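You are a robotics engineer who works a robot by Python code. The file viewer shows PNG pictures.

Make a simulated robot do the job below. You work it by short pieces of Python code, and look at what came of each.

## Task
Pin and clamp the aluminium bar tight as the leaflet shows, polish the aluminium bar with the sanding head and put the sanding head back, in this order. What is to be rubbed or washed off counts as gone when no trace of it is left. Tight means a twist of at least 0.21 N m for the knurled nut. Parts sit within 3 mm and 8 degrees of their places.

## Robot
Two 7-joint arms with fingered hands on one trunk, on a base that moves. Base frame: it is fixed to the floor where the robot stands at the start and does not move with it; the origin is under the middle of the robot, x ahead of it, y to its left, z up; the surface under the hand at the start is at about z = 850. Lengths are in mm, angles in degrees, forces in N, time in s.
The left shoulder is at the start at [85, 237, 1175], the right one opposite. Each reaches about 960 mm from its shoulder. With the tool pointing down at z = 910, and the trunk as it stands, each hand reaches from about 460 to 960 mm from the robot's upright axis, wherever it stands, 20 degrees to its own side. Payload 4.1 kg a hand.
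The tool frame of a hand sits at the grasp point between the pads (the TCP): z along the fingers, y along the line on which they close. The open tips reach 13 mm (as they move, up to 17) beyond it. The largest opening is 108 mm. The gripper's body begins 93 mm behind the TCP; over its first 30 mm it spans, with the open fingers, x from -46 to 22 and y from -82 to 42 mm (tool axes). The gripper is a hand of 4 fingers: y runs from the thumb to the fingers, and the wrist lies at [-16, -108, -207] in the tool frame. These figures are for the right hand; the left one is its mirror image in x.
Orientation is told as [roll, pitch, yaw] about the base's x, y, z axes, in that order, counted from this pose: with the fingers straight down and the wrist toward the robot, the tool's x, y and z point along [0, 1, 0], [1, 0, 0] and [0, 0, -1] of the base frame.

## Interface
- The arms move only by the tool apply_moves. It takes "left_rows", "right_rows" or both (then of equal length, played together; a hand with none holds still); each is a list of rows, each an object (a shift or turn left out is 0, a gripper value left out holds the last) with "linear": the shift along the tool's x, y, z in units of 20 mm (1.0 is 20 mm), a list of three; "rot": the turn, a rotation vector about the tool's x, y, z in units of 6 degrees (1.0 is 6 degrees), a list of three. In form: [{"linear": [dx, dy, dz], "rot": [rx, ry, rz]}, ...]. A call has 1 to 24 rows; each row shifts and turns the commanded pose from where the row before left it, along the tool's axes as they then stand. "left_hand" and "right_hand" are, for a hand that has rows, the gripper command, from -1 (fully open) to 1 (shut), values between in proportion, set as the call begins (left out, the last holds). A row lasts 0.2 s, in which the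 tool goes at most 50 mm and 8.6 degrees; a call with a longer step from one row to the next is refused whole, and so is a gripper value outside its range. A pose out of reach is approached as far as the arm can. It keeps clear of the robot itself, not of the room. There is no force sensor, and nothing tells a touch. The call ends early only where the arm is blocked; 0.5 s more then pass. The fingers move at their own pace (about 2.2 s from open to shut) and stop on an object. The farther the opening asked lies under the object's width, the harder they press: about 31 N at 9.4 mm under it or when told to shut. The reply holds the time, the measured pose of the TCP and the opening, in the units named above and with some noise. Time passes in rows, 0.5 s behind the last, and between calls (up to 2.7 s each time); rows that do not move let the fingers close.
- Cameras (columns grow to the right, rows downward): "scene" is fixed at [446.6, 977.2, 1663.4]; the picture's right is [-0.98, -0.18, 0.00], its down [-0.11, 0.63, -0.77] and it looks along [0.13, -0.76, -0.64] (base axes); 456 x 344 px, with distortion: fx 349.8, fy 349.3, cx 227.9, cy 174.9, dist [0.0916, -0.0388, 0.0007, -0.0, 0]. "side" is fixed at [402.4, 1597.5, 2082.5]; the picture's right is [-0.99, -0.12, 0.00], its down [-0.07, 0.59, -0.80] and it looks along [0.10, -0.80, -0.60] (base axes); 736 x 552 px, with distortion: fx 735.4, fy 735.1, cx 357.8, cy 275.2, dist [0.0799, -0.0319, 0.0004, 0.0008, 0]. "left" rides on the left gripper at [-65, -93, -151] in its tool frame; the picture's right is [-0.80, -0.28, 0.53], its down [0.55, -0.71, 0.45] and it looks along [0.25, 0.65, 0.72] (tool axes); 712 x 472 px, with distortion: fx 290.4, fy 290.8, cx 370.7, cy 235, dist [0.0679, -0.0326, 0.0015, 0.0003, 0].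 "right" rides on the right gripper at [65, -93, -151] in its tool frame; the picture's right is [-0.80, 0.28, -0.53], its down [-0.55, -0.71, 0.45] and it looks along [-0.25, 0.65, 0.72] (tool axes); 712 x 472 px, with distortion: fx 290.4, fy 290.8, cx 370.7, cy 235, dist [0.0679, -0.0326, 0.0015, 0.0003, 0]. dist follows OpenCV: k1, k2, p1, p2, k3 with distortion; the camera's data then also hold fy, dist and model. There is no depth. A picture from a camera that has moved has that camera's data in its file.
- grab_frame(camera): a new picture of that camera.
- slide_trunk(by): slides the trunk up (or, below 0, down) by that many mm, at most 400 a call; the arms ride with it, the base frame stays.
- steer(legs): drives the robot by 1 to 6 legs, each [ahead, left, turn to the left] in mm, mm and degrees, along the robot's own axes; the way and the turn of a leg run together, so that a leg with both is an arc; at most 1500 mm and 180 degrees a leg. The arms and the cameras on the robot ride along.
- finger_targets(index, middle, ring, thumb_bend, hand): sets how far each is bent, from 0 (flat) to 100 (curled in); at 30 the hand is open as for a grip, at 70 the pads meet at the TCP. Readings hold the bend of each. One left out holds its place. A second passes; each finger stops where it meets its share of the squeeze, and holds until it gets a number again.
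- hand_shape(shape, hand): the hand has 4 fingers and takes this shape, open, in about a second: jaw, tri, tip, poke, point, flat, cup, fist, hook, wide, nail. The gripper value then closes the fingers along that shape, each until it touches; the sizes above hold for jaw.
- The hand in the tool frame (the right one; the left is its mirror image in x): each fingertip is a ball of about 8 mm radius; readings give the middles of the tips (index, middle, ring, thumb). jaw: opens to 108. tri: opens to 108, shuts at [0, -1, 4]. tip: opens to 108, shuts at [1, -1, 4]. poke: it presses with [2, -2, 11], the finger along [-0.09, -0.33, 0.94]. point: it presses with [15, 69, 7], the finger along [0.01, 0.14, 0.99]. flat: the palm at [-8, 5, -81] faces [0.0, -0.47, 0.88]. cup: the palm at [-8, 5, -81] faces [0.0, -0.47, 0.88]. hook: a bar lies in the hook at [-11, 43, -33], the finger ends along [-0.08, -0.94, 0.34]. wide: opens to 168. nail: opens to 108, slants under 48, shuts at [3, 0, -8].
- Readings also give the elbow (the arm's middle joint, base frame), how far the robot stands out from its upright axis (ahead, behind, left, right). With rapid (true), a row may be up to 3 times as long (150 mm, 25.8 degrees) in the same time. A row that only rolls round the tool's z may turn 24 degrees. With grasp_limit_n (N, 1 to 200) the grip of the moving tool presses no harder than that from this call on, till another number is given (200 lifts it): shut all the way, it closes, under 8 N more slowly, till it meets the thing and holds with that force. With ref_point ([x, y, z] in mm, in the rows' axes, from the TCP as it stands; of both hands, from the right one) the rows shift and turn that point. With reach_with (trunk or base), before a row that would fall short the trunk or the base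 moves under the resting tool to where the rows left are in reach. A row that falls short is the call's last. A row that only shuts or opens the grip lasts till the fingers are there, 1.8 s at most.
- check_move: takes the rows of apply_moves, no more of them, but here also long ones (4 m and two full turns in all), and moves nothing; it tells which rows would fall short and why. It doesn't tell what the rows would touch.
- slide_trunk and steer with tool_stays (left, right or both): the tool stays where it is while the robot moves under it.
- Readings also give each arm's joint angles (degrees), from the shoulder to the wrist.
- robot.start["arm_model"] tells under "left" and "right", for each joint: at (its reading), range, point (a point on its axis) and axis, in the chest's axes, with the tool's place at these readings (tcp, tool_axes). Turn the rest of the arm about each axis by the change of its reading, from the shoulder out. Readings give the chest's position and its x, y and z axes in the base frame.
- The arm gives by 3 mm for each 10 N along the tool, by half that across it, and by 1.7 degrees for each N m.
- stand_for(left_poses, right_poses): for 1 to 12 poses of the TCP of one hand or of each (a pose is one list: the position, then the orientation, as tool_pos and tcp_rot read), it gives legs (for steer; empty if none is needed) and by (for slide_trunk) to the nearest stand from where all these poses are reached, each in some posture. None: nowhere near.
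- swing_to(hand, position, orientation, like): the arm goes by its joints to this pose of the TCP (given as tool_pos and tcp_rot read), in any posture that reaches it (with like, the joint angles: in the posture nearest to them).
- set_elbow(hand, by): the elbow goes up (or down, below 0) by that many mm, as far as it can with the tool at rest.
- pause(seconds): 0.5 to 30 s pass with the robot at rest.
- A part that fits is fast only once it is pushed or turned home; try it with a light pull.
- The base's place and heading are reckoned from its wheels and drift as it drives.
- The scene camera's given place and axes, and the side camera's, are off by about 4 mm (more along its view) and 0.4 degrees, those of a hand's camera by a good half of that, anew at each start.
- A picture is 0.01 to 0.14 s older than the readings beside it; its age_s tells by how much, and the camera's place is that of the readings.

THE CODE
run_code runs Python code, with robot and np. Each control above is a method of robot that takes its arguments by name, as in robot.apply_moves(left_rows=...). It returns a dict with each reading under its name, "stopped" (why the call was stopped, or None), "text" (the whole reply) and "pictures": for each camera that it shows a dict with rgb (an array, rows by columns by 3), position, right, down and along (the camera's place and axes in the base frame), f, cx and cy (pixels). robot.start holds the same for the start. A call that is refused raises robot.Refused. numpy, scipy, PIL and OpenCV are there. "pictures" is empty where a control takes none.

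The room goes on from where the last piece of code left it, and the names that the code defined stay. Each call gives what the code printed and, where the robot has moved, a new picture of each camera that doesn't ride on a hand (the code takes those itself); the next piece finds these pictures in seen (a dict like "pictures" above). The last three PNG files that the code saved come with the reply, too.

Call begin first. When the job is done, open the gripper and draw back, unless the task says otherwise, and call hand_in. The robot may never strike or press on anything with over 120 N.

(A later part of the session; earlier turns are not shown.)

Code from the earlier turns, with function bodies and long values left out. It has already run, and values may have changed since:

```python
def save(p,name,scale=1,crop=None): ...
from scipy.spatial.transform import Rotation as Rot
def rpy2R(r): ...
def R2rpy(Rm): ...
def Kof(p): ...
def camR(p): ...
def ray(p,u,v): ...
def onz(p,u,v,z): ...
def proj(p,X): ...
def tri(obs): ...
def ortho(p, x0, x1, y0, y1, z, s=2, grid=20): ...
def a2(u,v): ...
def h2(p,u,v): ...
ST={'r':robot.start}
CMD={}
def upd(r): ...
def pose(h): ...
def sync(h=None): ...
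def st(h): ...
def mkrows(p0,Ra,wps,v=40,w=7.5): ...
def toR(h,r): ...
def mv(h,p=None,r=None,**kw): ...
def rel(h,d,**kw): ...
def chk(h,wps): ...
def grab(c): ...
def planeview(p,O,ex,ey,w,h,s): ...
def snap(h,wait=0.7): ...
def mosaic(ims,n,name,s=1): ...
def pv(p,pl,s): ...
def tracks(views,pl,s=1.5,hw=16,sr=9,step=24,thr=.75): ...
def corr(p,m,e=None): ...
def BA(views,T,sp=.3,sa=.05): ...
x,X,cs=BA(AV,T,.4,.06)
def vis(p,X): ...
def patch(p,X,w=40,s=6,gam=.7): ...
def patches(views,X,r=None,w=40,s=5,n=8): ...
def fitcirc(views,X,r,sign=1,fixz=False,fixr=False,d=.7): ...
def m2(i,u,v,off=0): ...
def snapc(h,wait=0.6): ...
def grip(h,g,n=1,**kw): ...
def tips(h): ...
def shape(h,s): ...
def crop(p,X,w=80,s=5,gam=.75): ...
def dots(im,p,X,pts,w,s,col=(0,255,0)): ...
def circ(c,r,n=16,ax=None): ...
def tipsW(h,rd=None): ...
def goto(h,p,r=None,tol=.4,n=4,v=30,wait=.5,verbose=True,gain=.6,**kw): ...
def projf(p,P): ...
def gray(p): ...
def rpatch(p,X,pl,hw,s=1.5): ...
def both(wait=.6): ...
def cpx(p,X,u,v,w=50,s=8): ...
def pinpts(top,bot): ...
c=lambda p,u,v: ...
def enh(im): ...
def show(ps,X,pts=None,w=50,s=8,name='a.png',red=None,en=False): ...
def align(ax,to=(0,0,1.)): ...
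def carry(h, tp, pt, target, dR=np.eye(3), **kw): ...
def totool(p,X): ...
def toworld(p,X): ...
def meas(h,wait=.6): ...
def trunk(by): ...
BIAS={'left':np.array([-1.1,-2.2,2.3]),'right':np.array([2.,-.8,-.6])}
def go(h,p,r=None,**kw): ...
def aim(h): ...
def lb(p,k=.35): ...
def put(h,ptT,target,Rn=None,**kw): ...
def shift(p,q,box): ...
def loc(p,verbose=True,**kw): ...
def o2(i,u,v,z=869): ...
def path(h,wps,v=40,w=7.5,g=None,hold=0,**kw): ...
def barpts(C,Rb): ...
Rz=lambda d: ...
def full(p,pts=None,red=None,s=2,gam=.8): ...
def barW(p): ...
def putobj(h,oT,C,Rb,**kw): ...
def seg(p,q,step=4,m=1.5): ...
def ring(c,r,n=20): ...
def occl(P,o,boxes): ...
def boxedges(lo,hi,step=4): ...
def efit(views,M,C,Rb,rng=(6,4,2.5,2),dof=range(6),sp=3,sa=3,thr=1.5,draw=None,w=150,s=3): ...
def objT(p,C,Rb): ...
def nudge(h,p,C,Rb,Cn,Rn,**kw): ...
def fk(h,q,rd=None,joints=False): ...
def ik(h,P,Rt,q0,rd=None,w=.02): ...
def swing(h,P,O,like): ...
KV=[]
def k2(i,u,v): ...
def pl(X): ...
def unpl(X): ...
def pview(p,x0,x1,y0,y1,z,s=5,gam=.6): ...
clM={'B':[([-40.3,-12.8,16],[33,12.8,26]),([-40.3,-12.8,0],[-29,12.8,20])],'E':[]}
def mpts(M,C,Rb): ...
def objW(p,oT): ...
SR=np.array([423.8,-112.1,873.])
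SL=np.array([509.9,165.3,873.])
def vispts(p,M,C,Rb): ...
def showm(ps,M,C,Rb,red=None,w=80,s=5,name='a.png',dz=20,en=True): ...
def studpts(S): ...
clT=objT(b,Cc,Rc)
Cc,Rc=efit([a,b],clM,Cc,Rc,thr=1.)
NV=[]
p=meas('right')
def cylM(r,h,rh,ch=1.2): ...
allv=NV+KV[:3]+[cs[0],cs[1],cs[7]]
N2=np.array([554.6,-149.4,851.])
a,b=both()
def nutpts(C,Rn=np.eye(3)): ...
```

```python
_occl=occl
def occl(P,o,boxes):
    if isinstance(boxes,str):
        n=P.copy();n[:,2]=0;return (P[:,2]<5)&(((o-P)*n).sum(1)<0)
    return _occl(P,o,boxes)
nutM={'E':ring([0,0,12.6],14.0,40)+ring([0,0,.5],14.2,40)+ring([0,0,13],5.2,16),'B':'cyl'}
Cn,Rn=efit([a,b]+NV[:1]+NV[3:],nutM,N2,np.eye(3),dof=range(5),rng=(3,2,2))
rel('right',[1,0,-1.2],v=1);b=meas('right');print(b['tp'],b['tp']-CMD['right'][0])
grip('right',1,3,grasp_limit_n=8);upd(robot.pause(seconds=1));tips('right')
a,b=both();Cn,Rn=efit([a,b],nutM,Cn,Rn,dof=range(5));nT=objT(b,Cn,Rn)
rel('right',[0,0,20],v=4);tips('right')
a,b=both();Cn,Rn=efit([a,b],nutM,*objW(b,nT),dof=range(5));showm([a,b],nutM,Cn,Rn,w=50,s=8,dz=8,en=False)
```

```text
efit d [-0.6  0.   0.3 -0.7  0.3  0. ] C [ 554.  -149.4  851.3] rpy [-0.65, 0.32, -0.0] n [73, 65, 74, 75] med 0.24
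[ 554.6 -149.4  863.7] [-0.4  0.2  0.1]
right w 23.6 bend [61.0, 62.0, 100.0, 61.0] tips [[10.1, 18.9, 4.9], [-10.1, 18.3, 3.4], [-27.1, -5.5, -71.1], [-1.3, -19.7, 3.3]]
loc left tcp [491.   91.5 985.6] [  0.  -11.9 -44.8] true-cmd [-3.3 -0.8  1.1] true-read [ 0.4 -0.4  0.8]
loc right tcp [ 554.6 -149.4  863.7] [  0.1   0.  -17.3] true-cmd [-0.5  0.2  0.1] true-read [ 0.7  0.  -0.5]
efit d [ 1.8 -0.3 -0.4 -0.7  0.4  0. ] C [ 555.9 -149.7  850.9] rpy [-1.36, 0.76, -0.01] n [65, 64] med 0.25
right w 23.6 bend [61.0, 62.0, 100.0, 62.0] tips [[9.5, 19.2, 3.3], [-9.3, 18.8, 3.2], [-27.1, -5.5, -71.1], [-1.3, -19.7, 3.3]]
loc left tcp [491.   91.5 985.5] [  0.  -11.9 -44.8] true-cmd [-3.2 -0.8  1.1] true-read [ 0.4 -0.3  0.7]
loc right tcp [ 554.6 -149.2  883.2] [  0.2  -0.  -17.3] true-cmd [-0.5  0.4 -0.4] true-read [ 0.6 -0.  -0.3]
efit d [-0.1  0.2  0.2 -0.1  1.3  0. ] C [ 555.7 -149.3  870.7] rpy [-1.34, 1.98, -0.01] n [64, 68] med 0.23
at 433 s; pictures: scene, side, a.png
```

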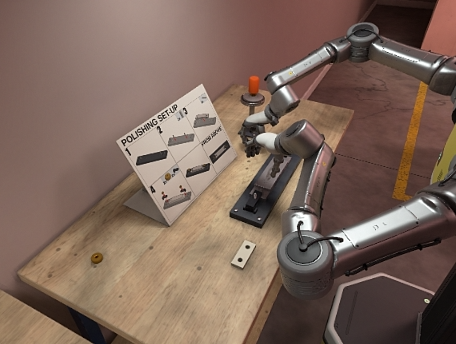

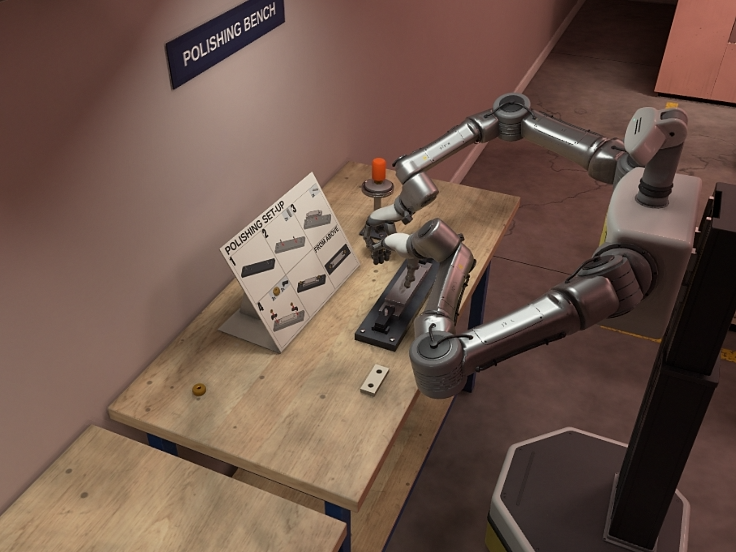

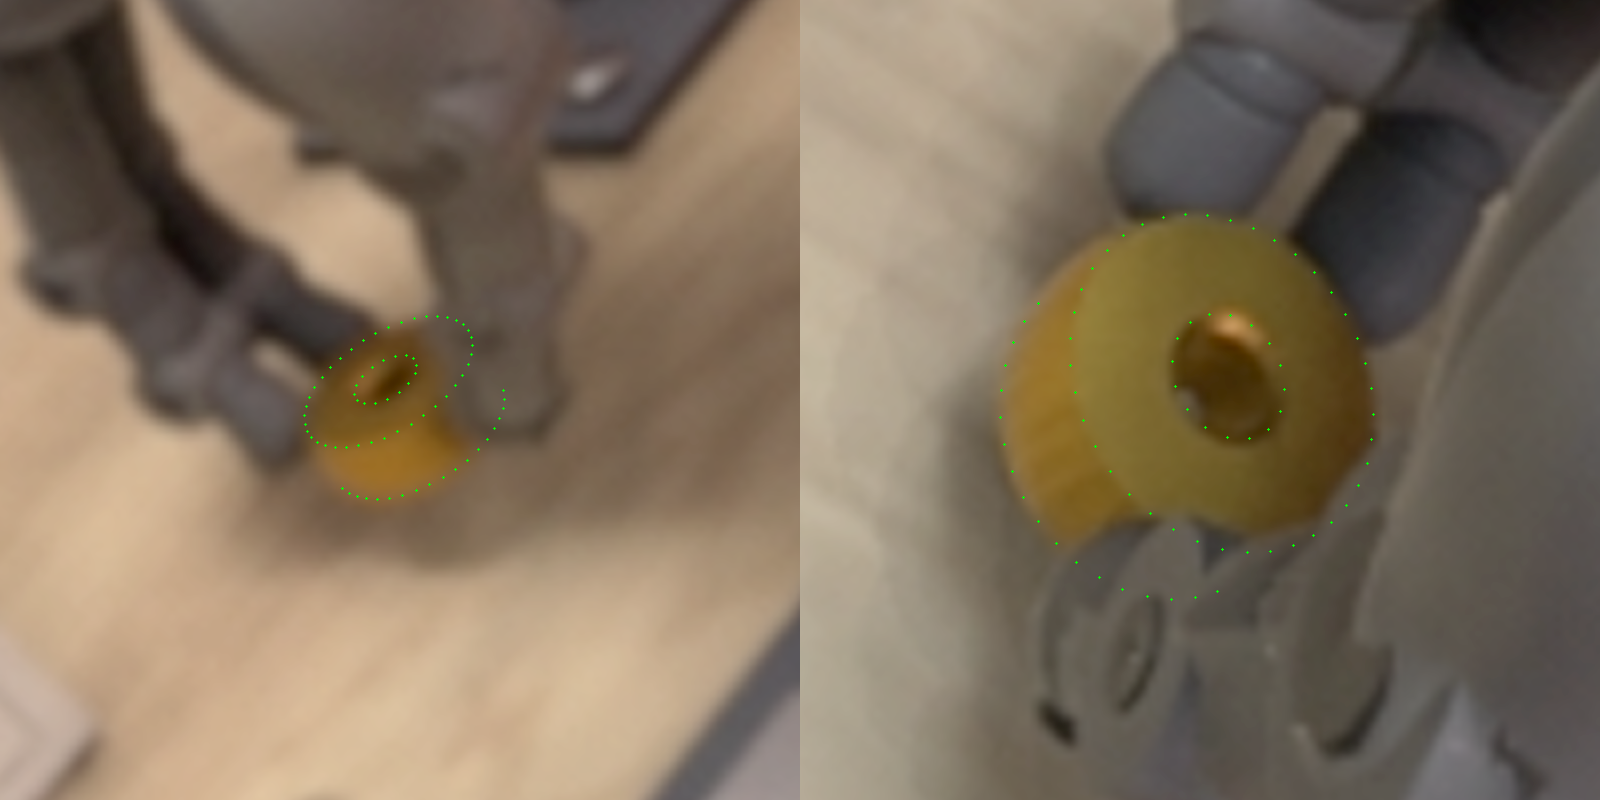

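```python
nT=objT(b,Cn,np.eye(3))
rel('right',[0,0,70],v=12)
go('left',[500,120,975],[0,-15,-57])
def putnut(h,S,z,yaw,**kw):
    Rn_=rpy2R([0,0,yaw]);return go(h,np.array([S[0],S[1],z])-Rn_@nT[0],Rn_,**kw)
putnut('right',SR,945,10,v=20);putnut('right',SR,923,10,v=6);st('right')
a,b=both();lb(b,.8);Cn,Rn=efit([a,b],nutM,*objW(b,nT),dof=range(5));print(Cn-SR,Rn[:,2]*57.3);showm([a,b],nutM,Cn,Rn,studpts(SR),w=50,s=8,dz=0,en=False)
P=CMD['right'][0]
chk('right',[(P,[0,0,y]) for y in(-80,-170,-230)])
```

```text
right t 439.1 pos [420.3, -112.8, 935.9] rot [-0.2, 0.2, 10.1] w 24.8 bend [62.0, 62.0, 100.0, 61.0] | cmd [ 422.2 -112.8  935.3] [ 0.  0. 10.] 
   q [90.8, 61.2, -90.8, 111.3, -114.1, 48.2, -124.7] elb [131.4, -396.3, 1264.2]
loc left tcp [501.5 121.4 974.9] [ -0.1 -14.8 -56.7] true-cmd [-2.7 -0.9  0.4] true-read [-0.5  0.2  0.6]
loc right tcp [ 421.8 -113.2  936.3] [-0.2  0.2 10. ] true-cmd [-0.4 -0.4  1. ] true-read [ 1.5 -0.4  0.1]
  true-cmd [-0.4 -0.4  1. ] bias [-0.2 -0.3  0.8]
efit d [ 0.4  0.4 -0.8  1.5  0.4  0. ] C [ 423.3 -112.4  923. ] rpy [1.19, -0.03, 27.29] n [67, 68] med 0.26
[-0.5 -0.3 50. ] [ 0.5 -1.1 57.3]
every row is in reach
right fingertips at the last pose, as now bent (base frame): [[401.0, -105.0, 932.0], [416.0, -92.0, 932.0], [445.0, -99.0, 1007.0], [435.0, -128.0, 933.0]]
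at 440 s; pictures: scene, side, a.png
```

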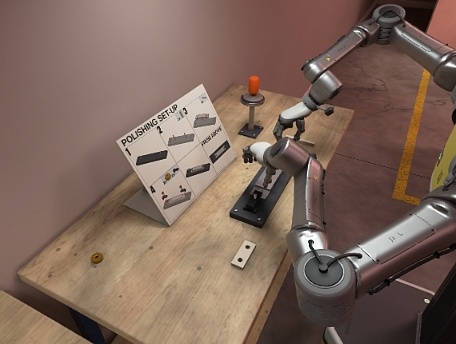

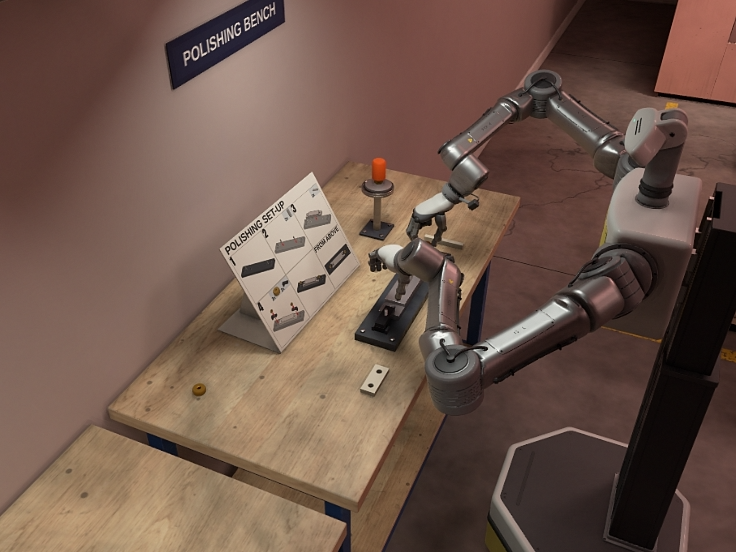

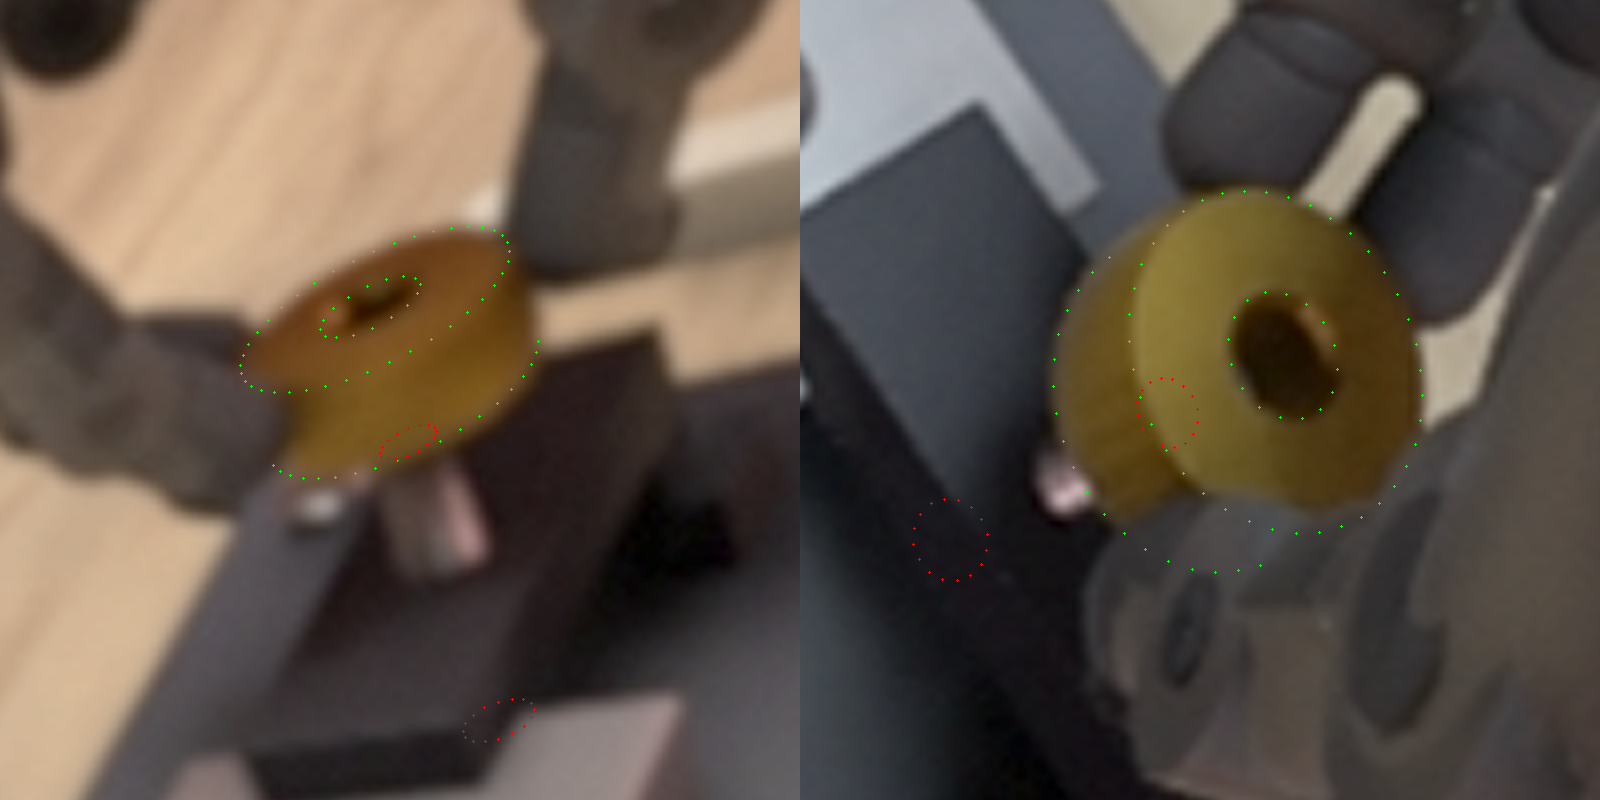

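```python
import io,contextlib
def quiet(f,*a_,**k):
    with contextlib.redirect_stdout(io.StringIO()): return f(*a_,**k)
def nutlook(h,S,tag='',draw=False,useT=True):
    global a,b,Cn,Rn
    a,b=quiet(both);p=b if h=='right' else a
    C0_=toworld(p,nT[0]) if useT else Cn
    Cn,Rn=quiet(efit,[a,b],nutM,C0_,np.eye(3),dof=range(5))
    print(tag,'nut',(Cn-[S[0],S[1],0]),'tilt',Rn[:2,2]*57.3,'inhand',totool(p,Cn),'tcp',p['tp'],'t-cmd',p['tp']-CMD[h][0],'rot',R2rpy(p['tR']).round(2).tolist())
    if draw: showm([a,b],nutM,Cn,Rn,studpts(S),w=50,s=8,dz=5,en=False)
    return p
nT=objT(b,Cn,np.eye(3))
rel('right',[.5,.3,-3],v=2);nutlook('right',SR)
for i in range(4):
    rel('right',[0,0,-2.5],v=1.25);p=nutlook('right',SR,draw=True)
    if (p['tp']-CMD['right'][0])[2]-BIAS['right'][2]>1.2 or totool(p,Cn)[2]<nT[0][2]-1.5: break
```

```text
nut [  0.1  -0.8 920. ] tilt [0.8 0.4] inhand [-0.   1.7 13.8] tcp [ 422.3 -113.1  933.7] t-cmd [-0.4 -0.7  1.4] rot [-0.19, 0.18, 10.02]
 nut [ -0.2  -0.1 917.7] tilt [1.4 0.8] inhand [ 0.1  1.2 13.3] tcp [ 422.4 -112.4  931. ] t-cmd [-0.2  0.   1.2] rot [-0.24, 0.13, 10.02]
 nut [ -0.2  -0.2 915.1] tilt [-0.5 -0.5] inhand [ 0.3  1.5 13.5] tcp [ 422.2 -112.8  928.6] t-cmd [-0.5 -0.4  1.2] rot [-0.24, 0.15, 10.0]
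 nut [  0.1   0.2 912.7] tilt [-0.3 -0.5] inhand [ 0.3  1.5 13.5] tcp [ 422.5 -112.4  926.3] t-cmd [-0.2  0.   1.5] rot [-0.21, 0.13, 10.03]
 nut [ -0.2  -0.3 910.2] tilt [ 0.1 -0.5] inhand [ 0.4  1.4 13.4] tcp [ 422.3 -113.   923.6] t-cmd [-0.4 -0.6  1.3] rot [-0.23, 0.13, 10.01]
at 447 s; pictures: scene, side, a.png
```

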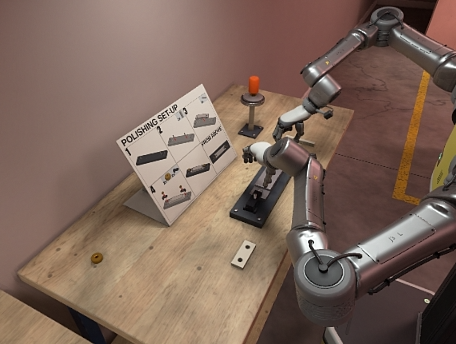

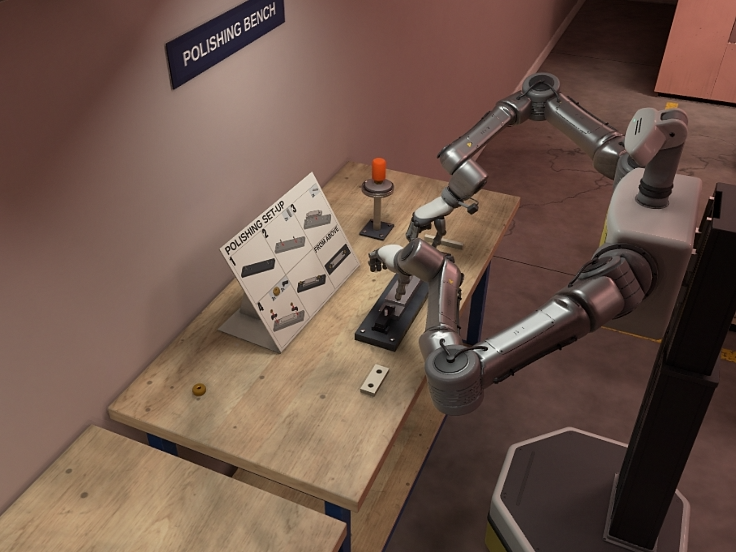

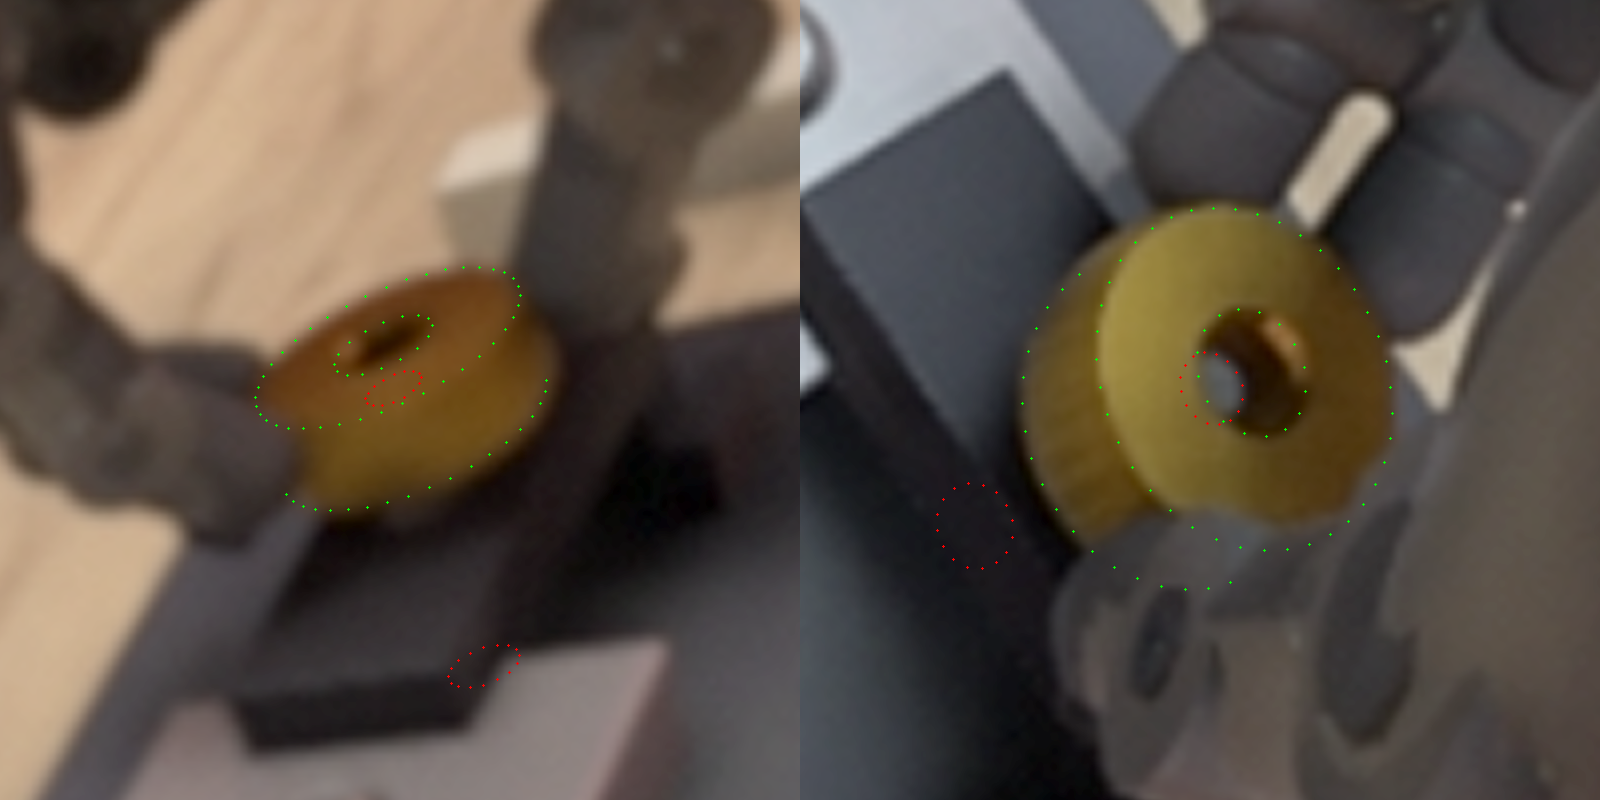

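```python
BIAS['right'][2]=1.3;nT=objT(b,Cn,np.eye(3))
for i in range(5):
    rel('right',[0,0,-2],v=1);p=nutlook('right',SR,draw=True)
    if (p['tp']-CMD['right'][0])[2]-BIAS['right'][2]>.9 or totool(p,Cn)[2]<nT[0][2]-1.2: break
```

```text
nut [ -0.    0.1 908.3] tilt [0.2 0.2] inhand [ 0.1  1.5 13.8] tcp [ 422.3 -112.4  922.1] t-cmd [-0.3  0.1  1.8] rot [-0.23, 0.15, 10.02]
 nut [  0.6  -0.3 906.6] tilt [-0.6 -0.2] inhand [ 0.2  1.7 13.8] tcp [ 422.7 -112.8  920.4] t-cmd [ 0.1 -0.4  2.1] rot [-0.23, 0.12, 10.03]
 nut [  0.4  -0.3 905.5] tilt [0.6 0.3] inhand [ 0.   1.4 13.5] tcp [ 422.8 -112.6  919. ] t-cmd [ 0.1 -0.2  2.6] rot [-0.2, 0.11, 10.06]
at 452 s; pictures: scene, side, a.png
```

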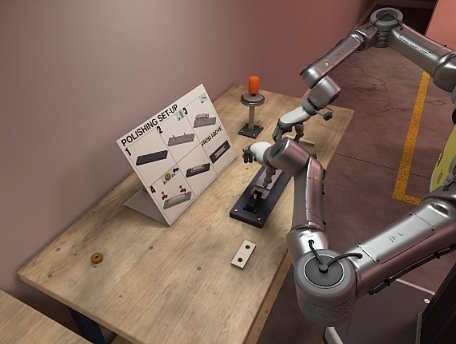

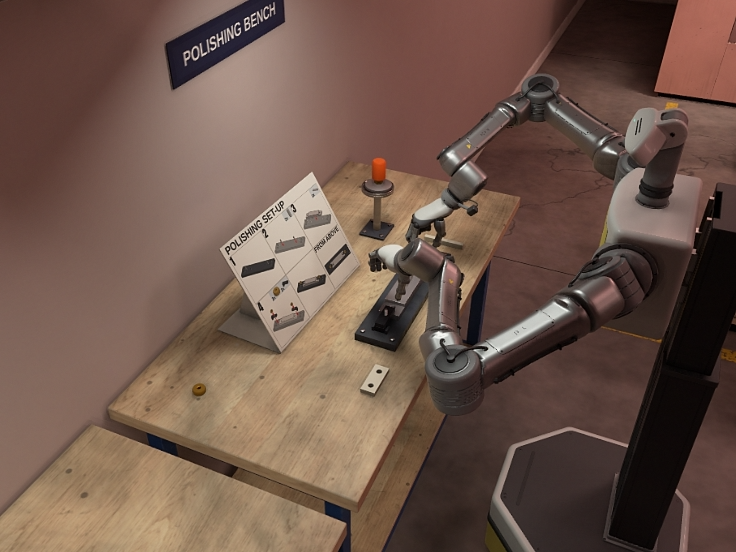

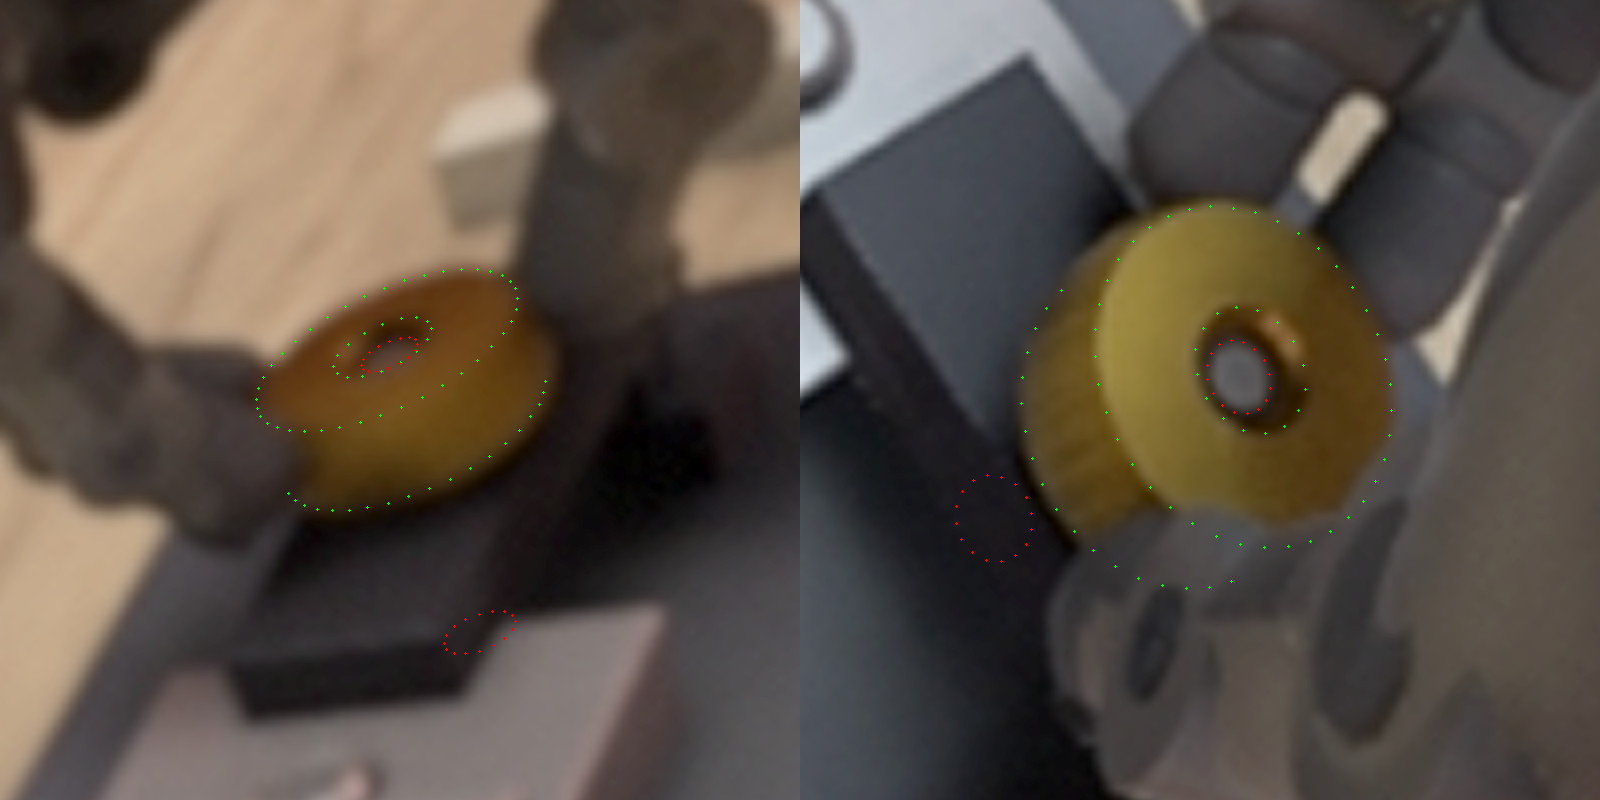

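```python
rel('right',[0,0,-1.5],v=1);p=nutlook('right',SR,'push')
def turn(h,deg,dz=0,w=6,pt=None,**kw):
    pt=np.array([nT[0][0],nT[0][1],0]) if pt is None else pt
    n=int(np.ceil(abs(deg)/w));P0_,Ra=CMD[h];c_=P0_+Ra@pt;wps=[]
    for i in range(1,n+1):
        Ri=Rz(deg*i/n)@Ra;wps.append((c_-Ri@pt+[0,0,dz*i/n],Ri))
    return path(h,wps,w=w+.1,**kw)
for i in range(2):
    turn('right',-45);p=nutlook('right',SR,'turn',draw=True);tips('right')
st('right')
```

```text
push nut [  0.3  -0.2 905.5] tilt [0.7 0.7] inhand [ 0.1  1.4 13. ] tcp [ 422.8 -112.5  918.4] t-cmd [ 0.1 -0.1  3.6] rot [-0.25, 0.03, 10.04]
turn nut [  0.8  -1.  904.9] tilt [0.3 0.5] inhand [-0.   2.4 13.1] tcp [ 422.6 -111.7  918. ] t-cmd [ 0.  -0.3  3.2] rot [0.12, -0.01, -34.89]
right w 25.2 bend [62.0, 62.0, 100.0, 61.0] tips [[9.9, 19.5, 3.8], [-9.1, 18.4, 2.9], [-27.1, -5.5, -71.1], [-1.1, -21.4, 2.8]]
turn nut [  0.1  -1.9 903.5] tilt [-2.3  1.3] inhand [ 0.   3.7 13.8] tcp [ 423.3 -110.3  917.2] t-cmd [-0.   0.2  2.4] rot [-0.04, -0.31, -79.99]
right w 25.3 bend [61.0, 62.0, 100.0, 60.0] tips [[8.7, 18.9, 4.1], [-8.9, 18.8, 3.7], [-27.1, -5.5, -71.1], [-0.3, -19.9, 3.6]]
right t 458.6 pos [422.0, -111.1, 917.2] rot [0.1, -0.3, -79.9] w 25.3 bend [61.0, 62.0, 100.0, 60.0] | cmd [ 423.3 -110.5  914.8] [  0.   0. -80.] 
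   q [95.0, 37.3, -92.6, 95.3, -105.6, 100.4, -40.8] elb [239.8, -280.2, 1250.1]
at 459 s; pictures: scene, side, a.png
```

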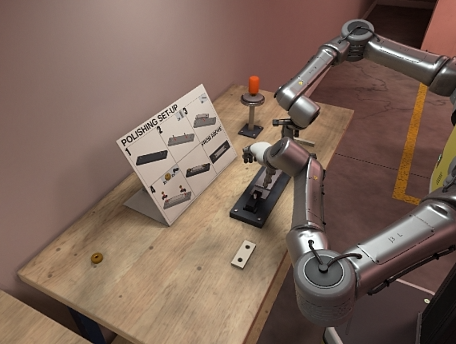

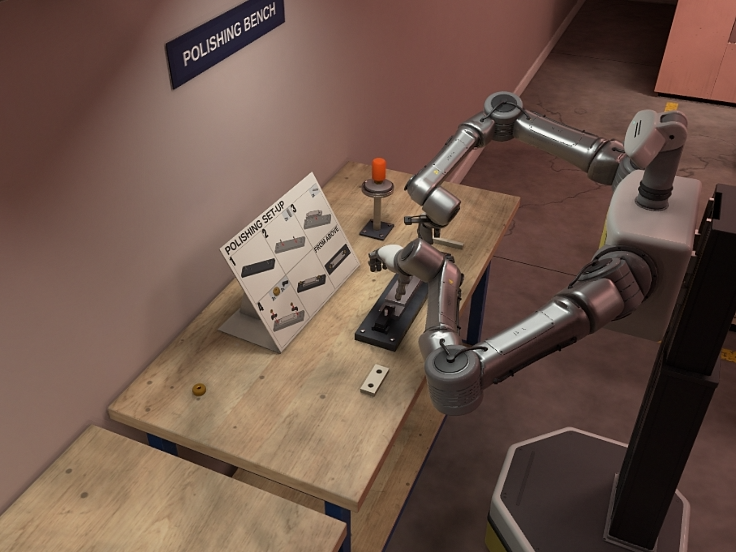

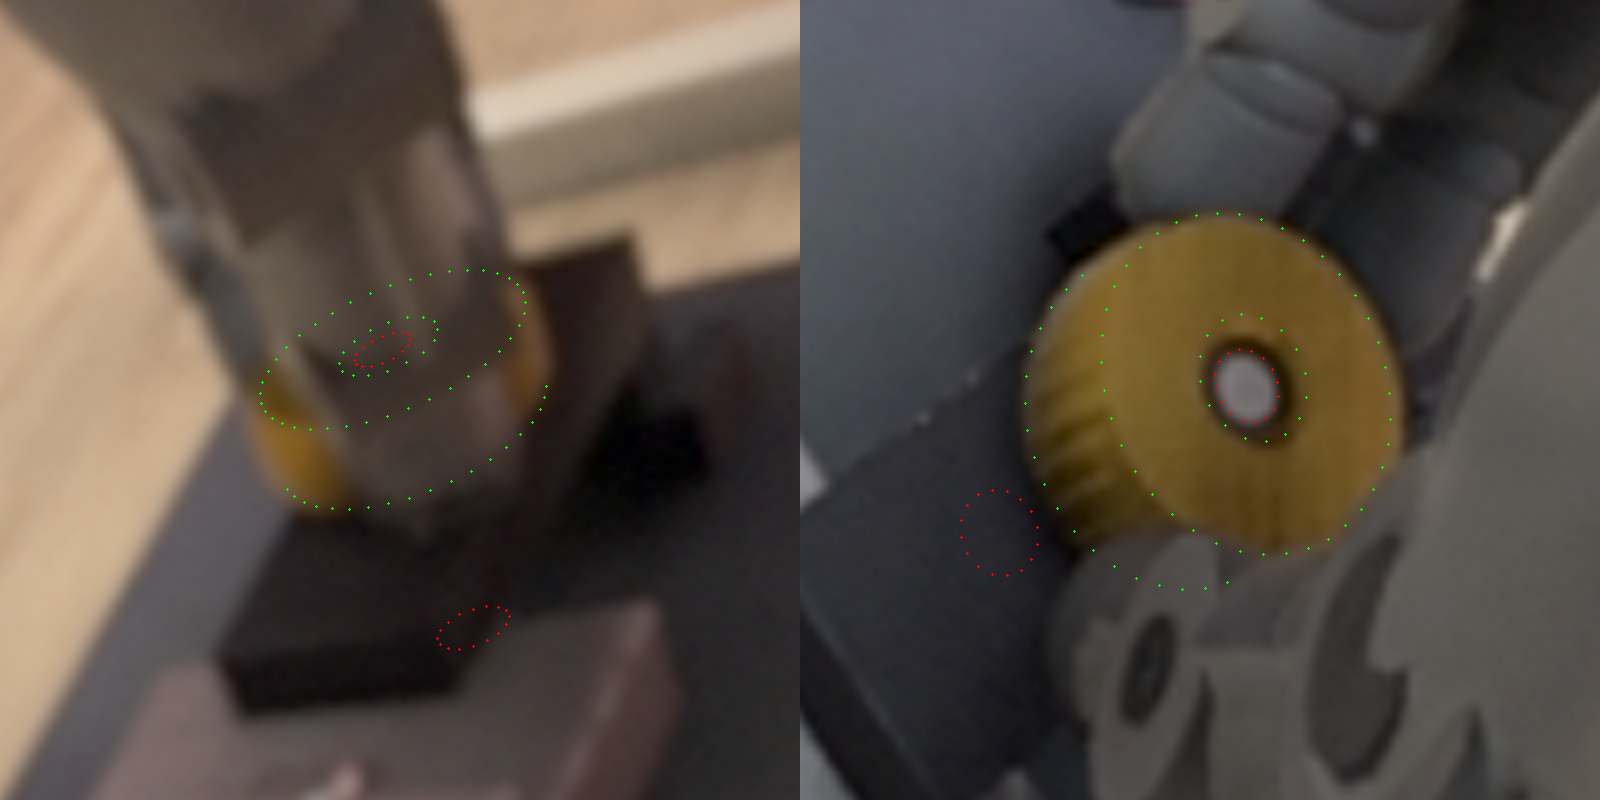

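```python
def nutz(h,S,z0,tag='',draw=False,views=None):
    global a,b,Cn,Rn
    a,b=quiet(both);p=b if h=='right' else a
    Cn,Rn=quiet(efit,[{'l':a,'r':b}[k] for k in (views or h[0])],nutM,np.array([S[0],S[1],z0]),np.eye(3),dof=[2],rng=(4,3,2,2))
    print(tag,'nutz',Cn[2].round(2),'inhand',totool(p,Cn),'tcp',p['tp'],'t-cmd',p['tp']-CMD[h][0],'yaw cmd',R2rpy(CMD[h][1])[2].round(1),'rot err',Rot.from_matrix(p['tR']@CMD[h][1].T).as_rotvec(degrees=True).round(2).tolist(),'w',ST['r'][h+'_gripper_width'])
    if draw: showm([a,b],nutM,Cn,Rn,studpts(S),w=50,s=8,dz=5,en=False)
    return p
nutz('right',SR,904.5)
for i in range(3):
    turn('right',-40,-.3);p=nutz('right',SR,Cn[2]-.3,'turn',draw=True)
st('right')
```

```text
nutz 906.11 inhand [ 0.2  1.8 11.4] tcp [ 423.3 -110.3  917.5] t-cmd [-0.   0.2  2.7] yaw cmd -80.0 rot err [-0.18, 0.02, 0.08] w 24.9
turn nutz 906.31 inhand [-0.1  1.  10.8] tcp [ 424.4 -111.3  917.1] t-cmd [ 0.2 -0.9  2.6] yaw cmd -120.0 rot err [-0.01, 0.23, -0.14] w 25.0
turn nutz 905.68 inhand [ 0.4  1.8 10.9] tcp [ 425.4 -111.   916.6] t-cmd [ 0.3 -0.1  2.3] yaw cmd -160.0 rot err [-0.4, 0.38, 0.12] w 24.7
turn nutz 905.66 inhand [ 1.   1.8 10.5] tcp [ 425.9 -111.7  916.2] t-cmd [0.5 0.1 2.3] yaw cmd 160.0 rot err [-0.34, 0.02, -0.16] w 25.0
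right t 466.7 pos [424.4, -112.3, 916.2] rot [0.3, 0.0, 159.8] w 25.0 bend [61.0, 61.0, 100.0, 61.0] | cmd [ 425.4 -111.8  913.9] [  0.   0. 160.] 
   q [91.4, 36.0, -103.9, 63.0, -45.2, 95.6, 39.0] elb [244.0, -280.1, 1219.9]
at 467 s; pictures: scene, side, a.png
```

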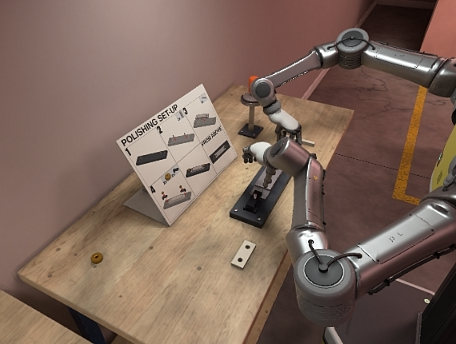

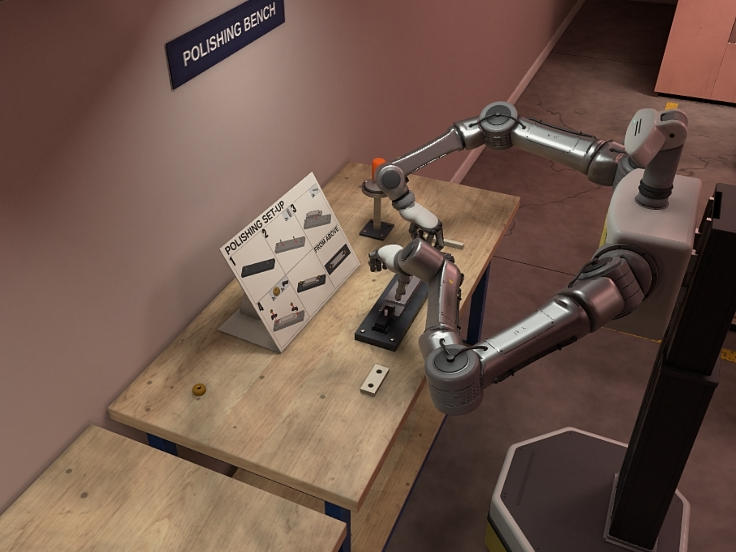

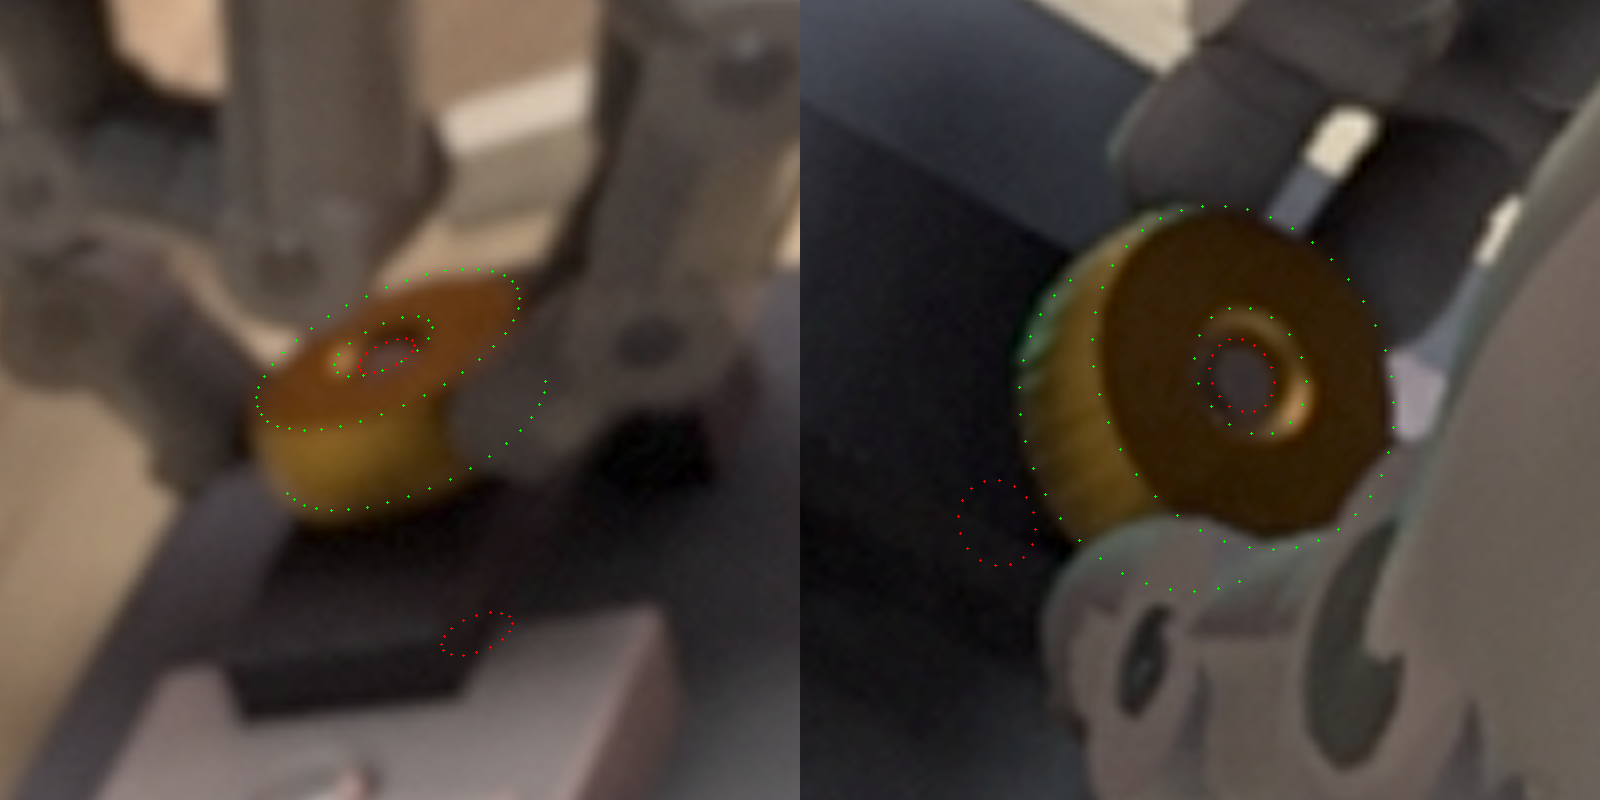

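```python
rel('right',[0,0,2],v=2)
grip('right',.2,2);tips('right')
rel('right',[0,0,2],v=2)
turn('right',210,w=8)
p=nutz('right',SR,904.5,'free',draw=True,views='lr');st('right')
print(efit([a],nutM,Cn,np.eye(3),dof=[2]),efit([a,b],nutM,Cn,np.eye(3),dof=[0,1,2]))
```

```text
right w 44.1 bend [54.0, 54.0, 95.0, 53.0] tips [[9.5, 29.2, 4.1], [-9.8, 28.9, 3.9], [-27.0, -7.2, -59.9], [-2.1, -28.0, 3.6]]
free nutz 905.39 inhand [ 0.2  2.  14.9] tcp [ 421.9 -112.6  920.3] t-cmd [-0.8 -0.2  2.4] yaw cmd 10.0 rot err [-0.12, 0.07, 0.07] w 44.1
right t 476.2 pos [421.5, -113.7, 919.4] rot [-0.2, 0.1, 10.2] w 44.1 bend [54.0, 54.0, 95.0, 53.0] | cmd [ 422.7 -112.5  917.9] [ 0.  0. 10.] 
   q [109.7, 54.5, -117.6, 110.8, -117.2, 31.8, -108.6] elb [158.9, -339.7, 1350.9]
efit d [ 0.   0.  -0.6  0.   0.   0. ] C [ 423.8 -112.1  904.8] rpy [0.0, 0.0, 0.0] n [71] med 0.24
efit d [ 0.6 -0.2 -0.5  0.   0.   0. ] C [ 424.4 -112.3  904.9] rpy [0.0, 0.0, 0.0] n [67, 69] med 0.25
(array([ 423.8, -112.1,  904.8]), array([[1., 0., 0.],
       [0., 1., 0.],
       [0., 0., 1.]])) (array([ 424.4, -112.3,  904.9]), array([[1., 0., 0.],
       [0., 1., 0.],
       [0., 0., 1.]]))
at 476 s; pictures: scene, side, a.png
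```

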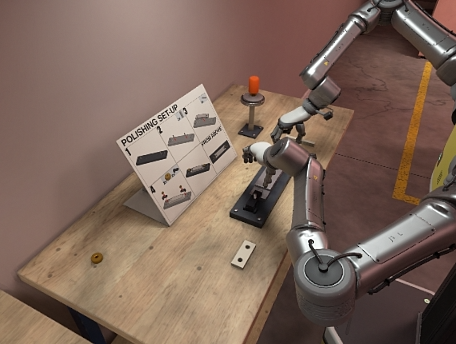

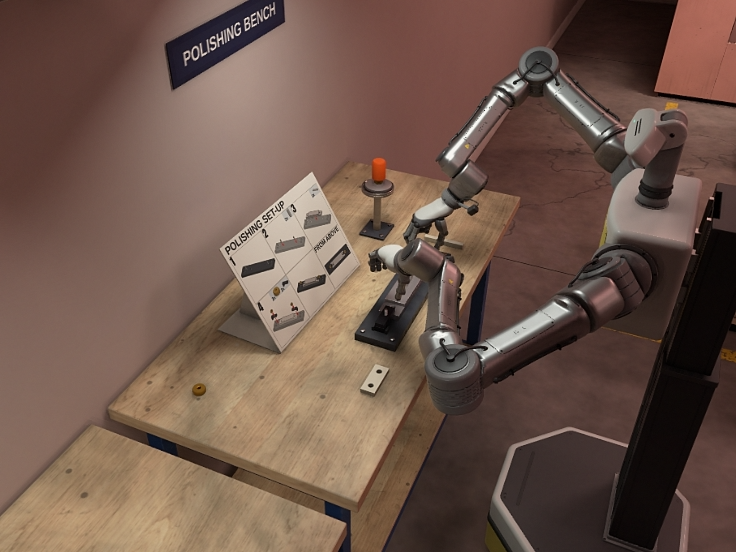

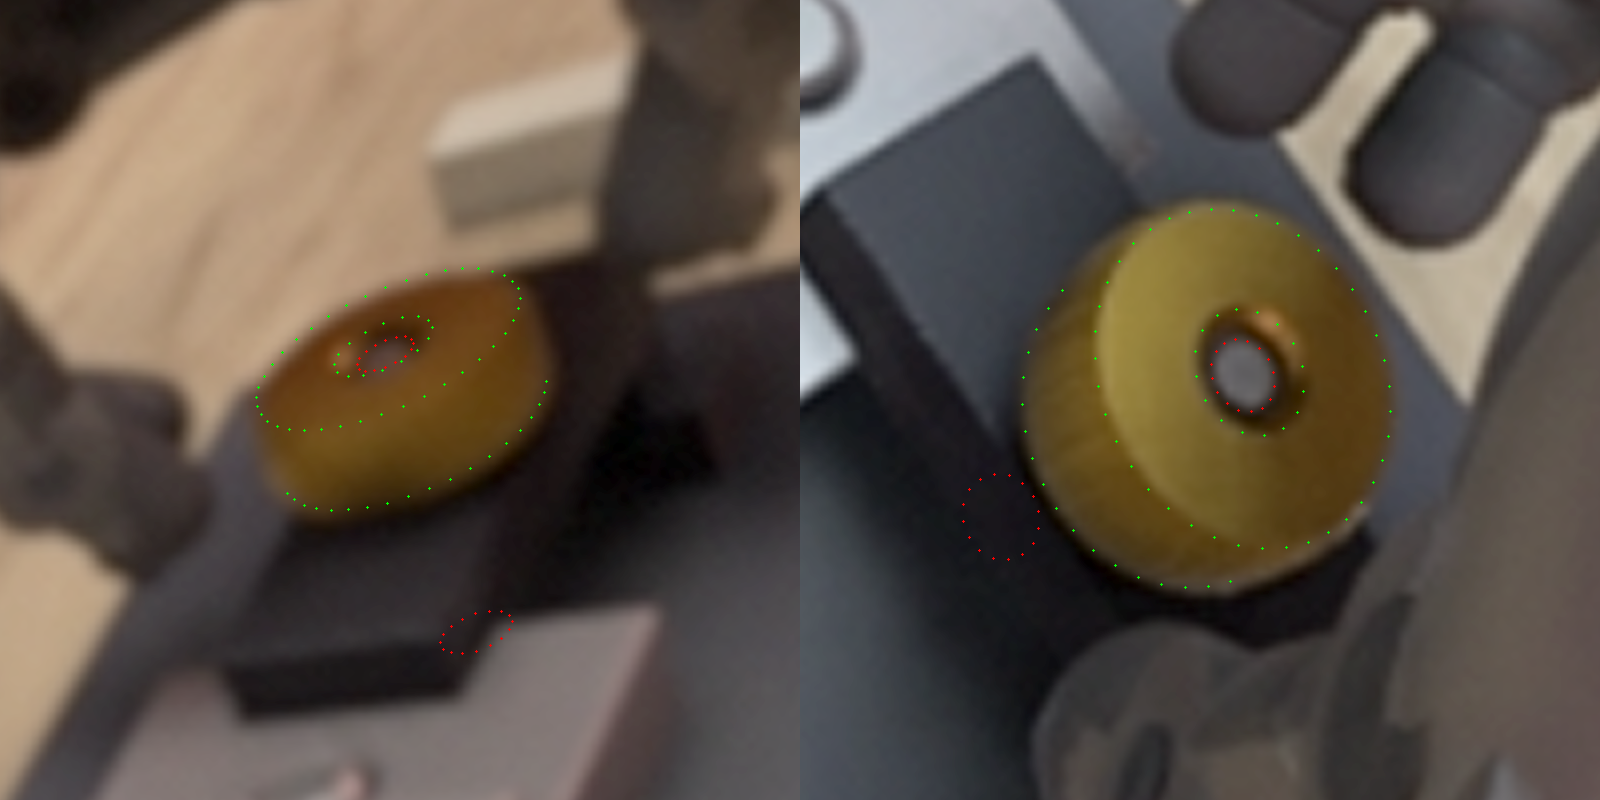

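```python
def elbow(h,z):
    d=z-ST['r'][h+'_elbow'][2]
    if abs(d)>25: upd(robot.set_elbow(hand=h,by=float(d)))
def stroke(h,S,z,y0,deg,F=8,ez=1220,n=3,gz=13.5,other=None):
    elbow(h,ez)
    Rn_=rpy2R([0,0,y0]);tgt=np.array([S[0],S[1],z+gz])-Rn_@[nT[0][0],nT[0][1],0]
    go(h,tgt,Rn_,v=3);p=meas(h);quiet(lb,p,.8);go(h,tgt,Rn_,v=3)
    grip(h,1,2,grasp_limit_n=F);upd(robot.pause(seconds=.6))
    out=[]
    for i in range(n):
        turn(h,-deg/n,-1.25*deg/360/n);p=meas(h,.5);out.append((Rot.from_matrix(p['tR']@CMD[h][1].T).as_rotvec(degrees=True)[2].round(2).item(),(p['tp']-CMD[h][0]).round(1).tolist(),ST['r'][h+'_gripper_width']))
    print(out)
    grip(h,.2,2);rel(h,[0,0,2],v=2);turn(h,deg,w=8)
    nutz(h,S,z-1.25*deg/360,'after',draw=True,views='l' if h=='right' else 'r');return Cn[2]
nT=(np.array([.1,1.5,13.5]),nT[1]);zr=904.8
for k in range(3): zr=stroke('right',SR,zr,10,210)
st('right')
```

```text
loc: few 6
[(0.07, [-0.8, -0.5, 1.7], 23.9), (-0.04, [-0.0, -0.0, 1.6], 24.1), (-0.25, [-0.4, 1.3, 3.4], 22.2)]
after nutz 904.3 inhand [-0.7  0.4 16.2] tcp [ 423.3 -111.4  920.5] t-cmd [0.4 0.4 2.8] yaw cmd 10.0 rot err [-0.23, 0.11, 0.15] w 42.7
loc: few 6
[(0.31, [0.1, -0.5, 2.6], 23.3), (0.42, [0.8, -0.1, 3.1], 23.1), (0.37, [-1.0, 0.8, 3.9], 23.8)]
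after nutz 903.59 inhand [ 0.1  0.8 16.9] tcp [ 423.  -112.4  920.5] t-cmd [ 0.8 -0.1  3.5] yaw cmd 10.0 rot err [-0.03, 0.04, 0.23] w 43.4
loc: few 6
[(0.3, [0.8, -0.9, 3.4], 22.1), (0.23, [0.9, -0.2, 3.2], 23.5), (0.69, [0.2, 0.7, 4.4], 24.1)]
after nutz 903.08 inhand [ 0.3  0.5 16.7] tcp [ 423.4 -112.5  919.8] t-cmd [ 1.6 -0.3  4.5] yaw cmd 10.0 rot err [0.05, 0.29, 0.45] w 43.7
right t 549.6 pos [422.6, -112.1, 919.7] rot [0.0, 0.3, 10.5] w 43.7 bend [54.0, 54.0, 95.0, 53.0] | cmd [ 421.8 -112.2  915.3] [ 0.  0. 10.] 
   q [106.6, 54.1, -116.0, 109.9, -119.0, 32.3, -108.7] elb [162.3, -342.3, 1350.4]
at 550 s; pictures: scene, side, a.png
```

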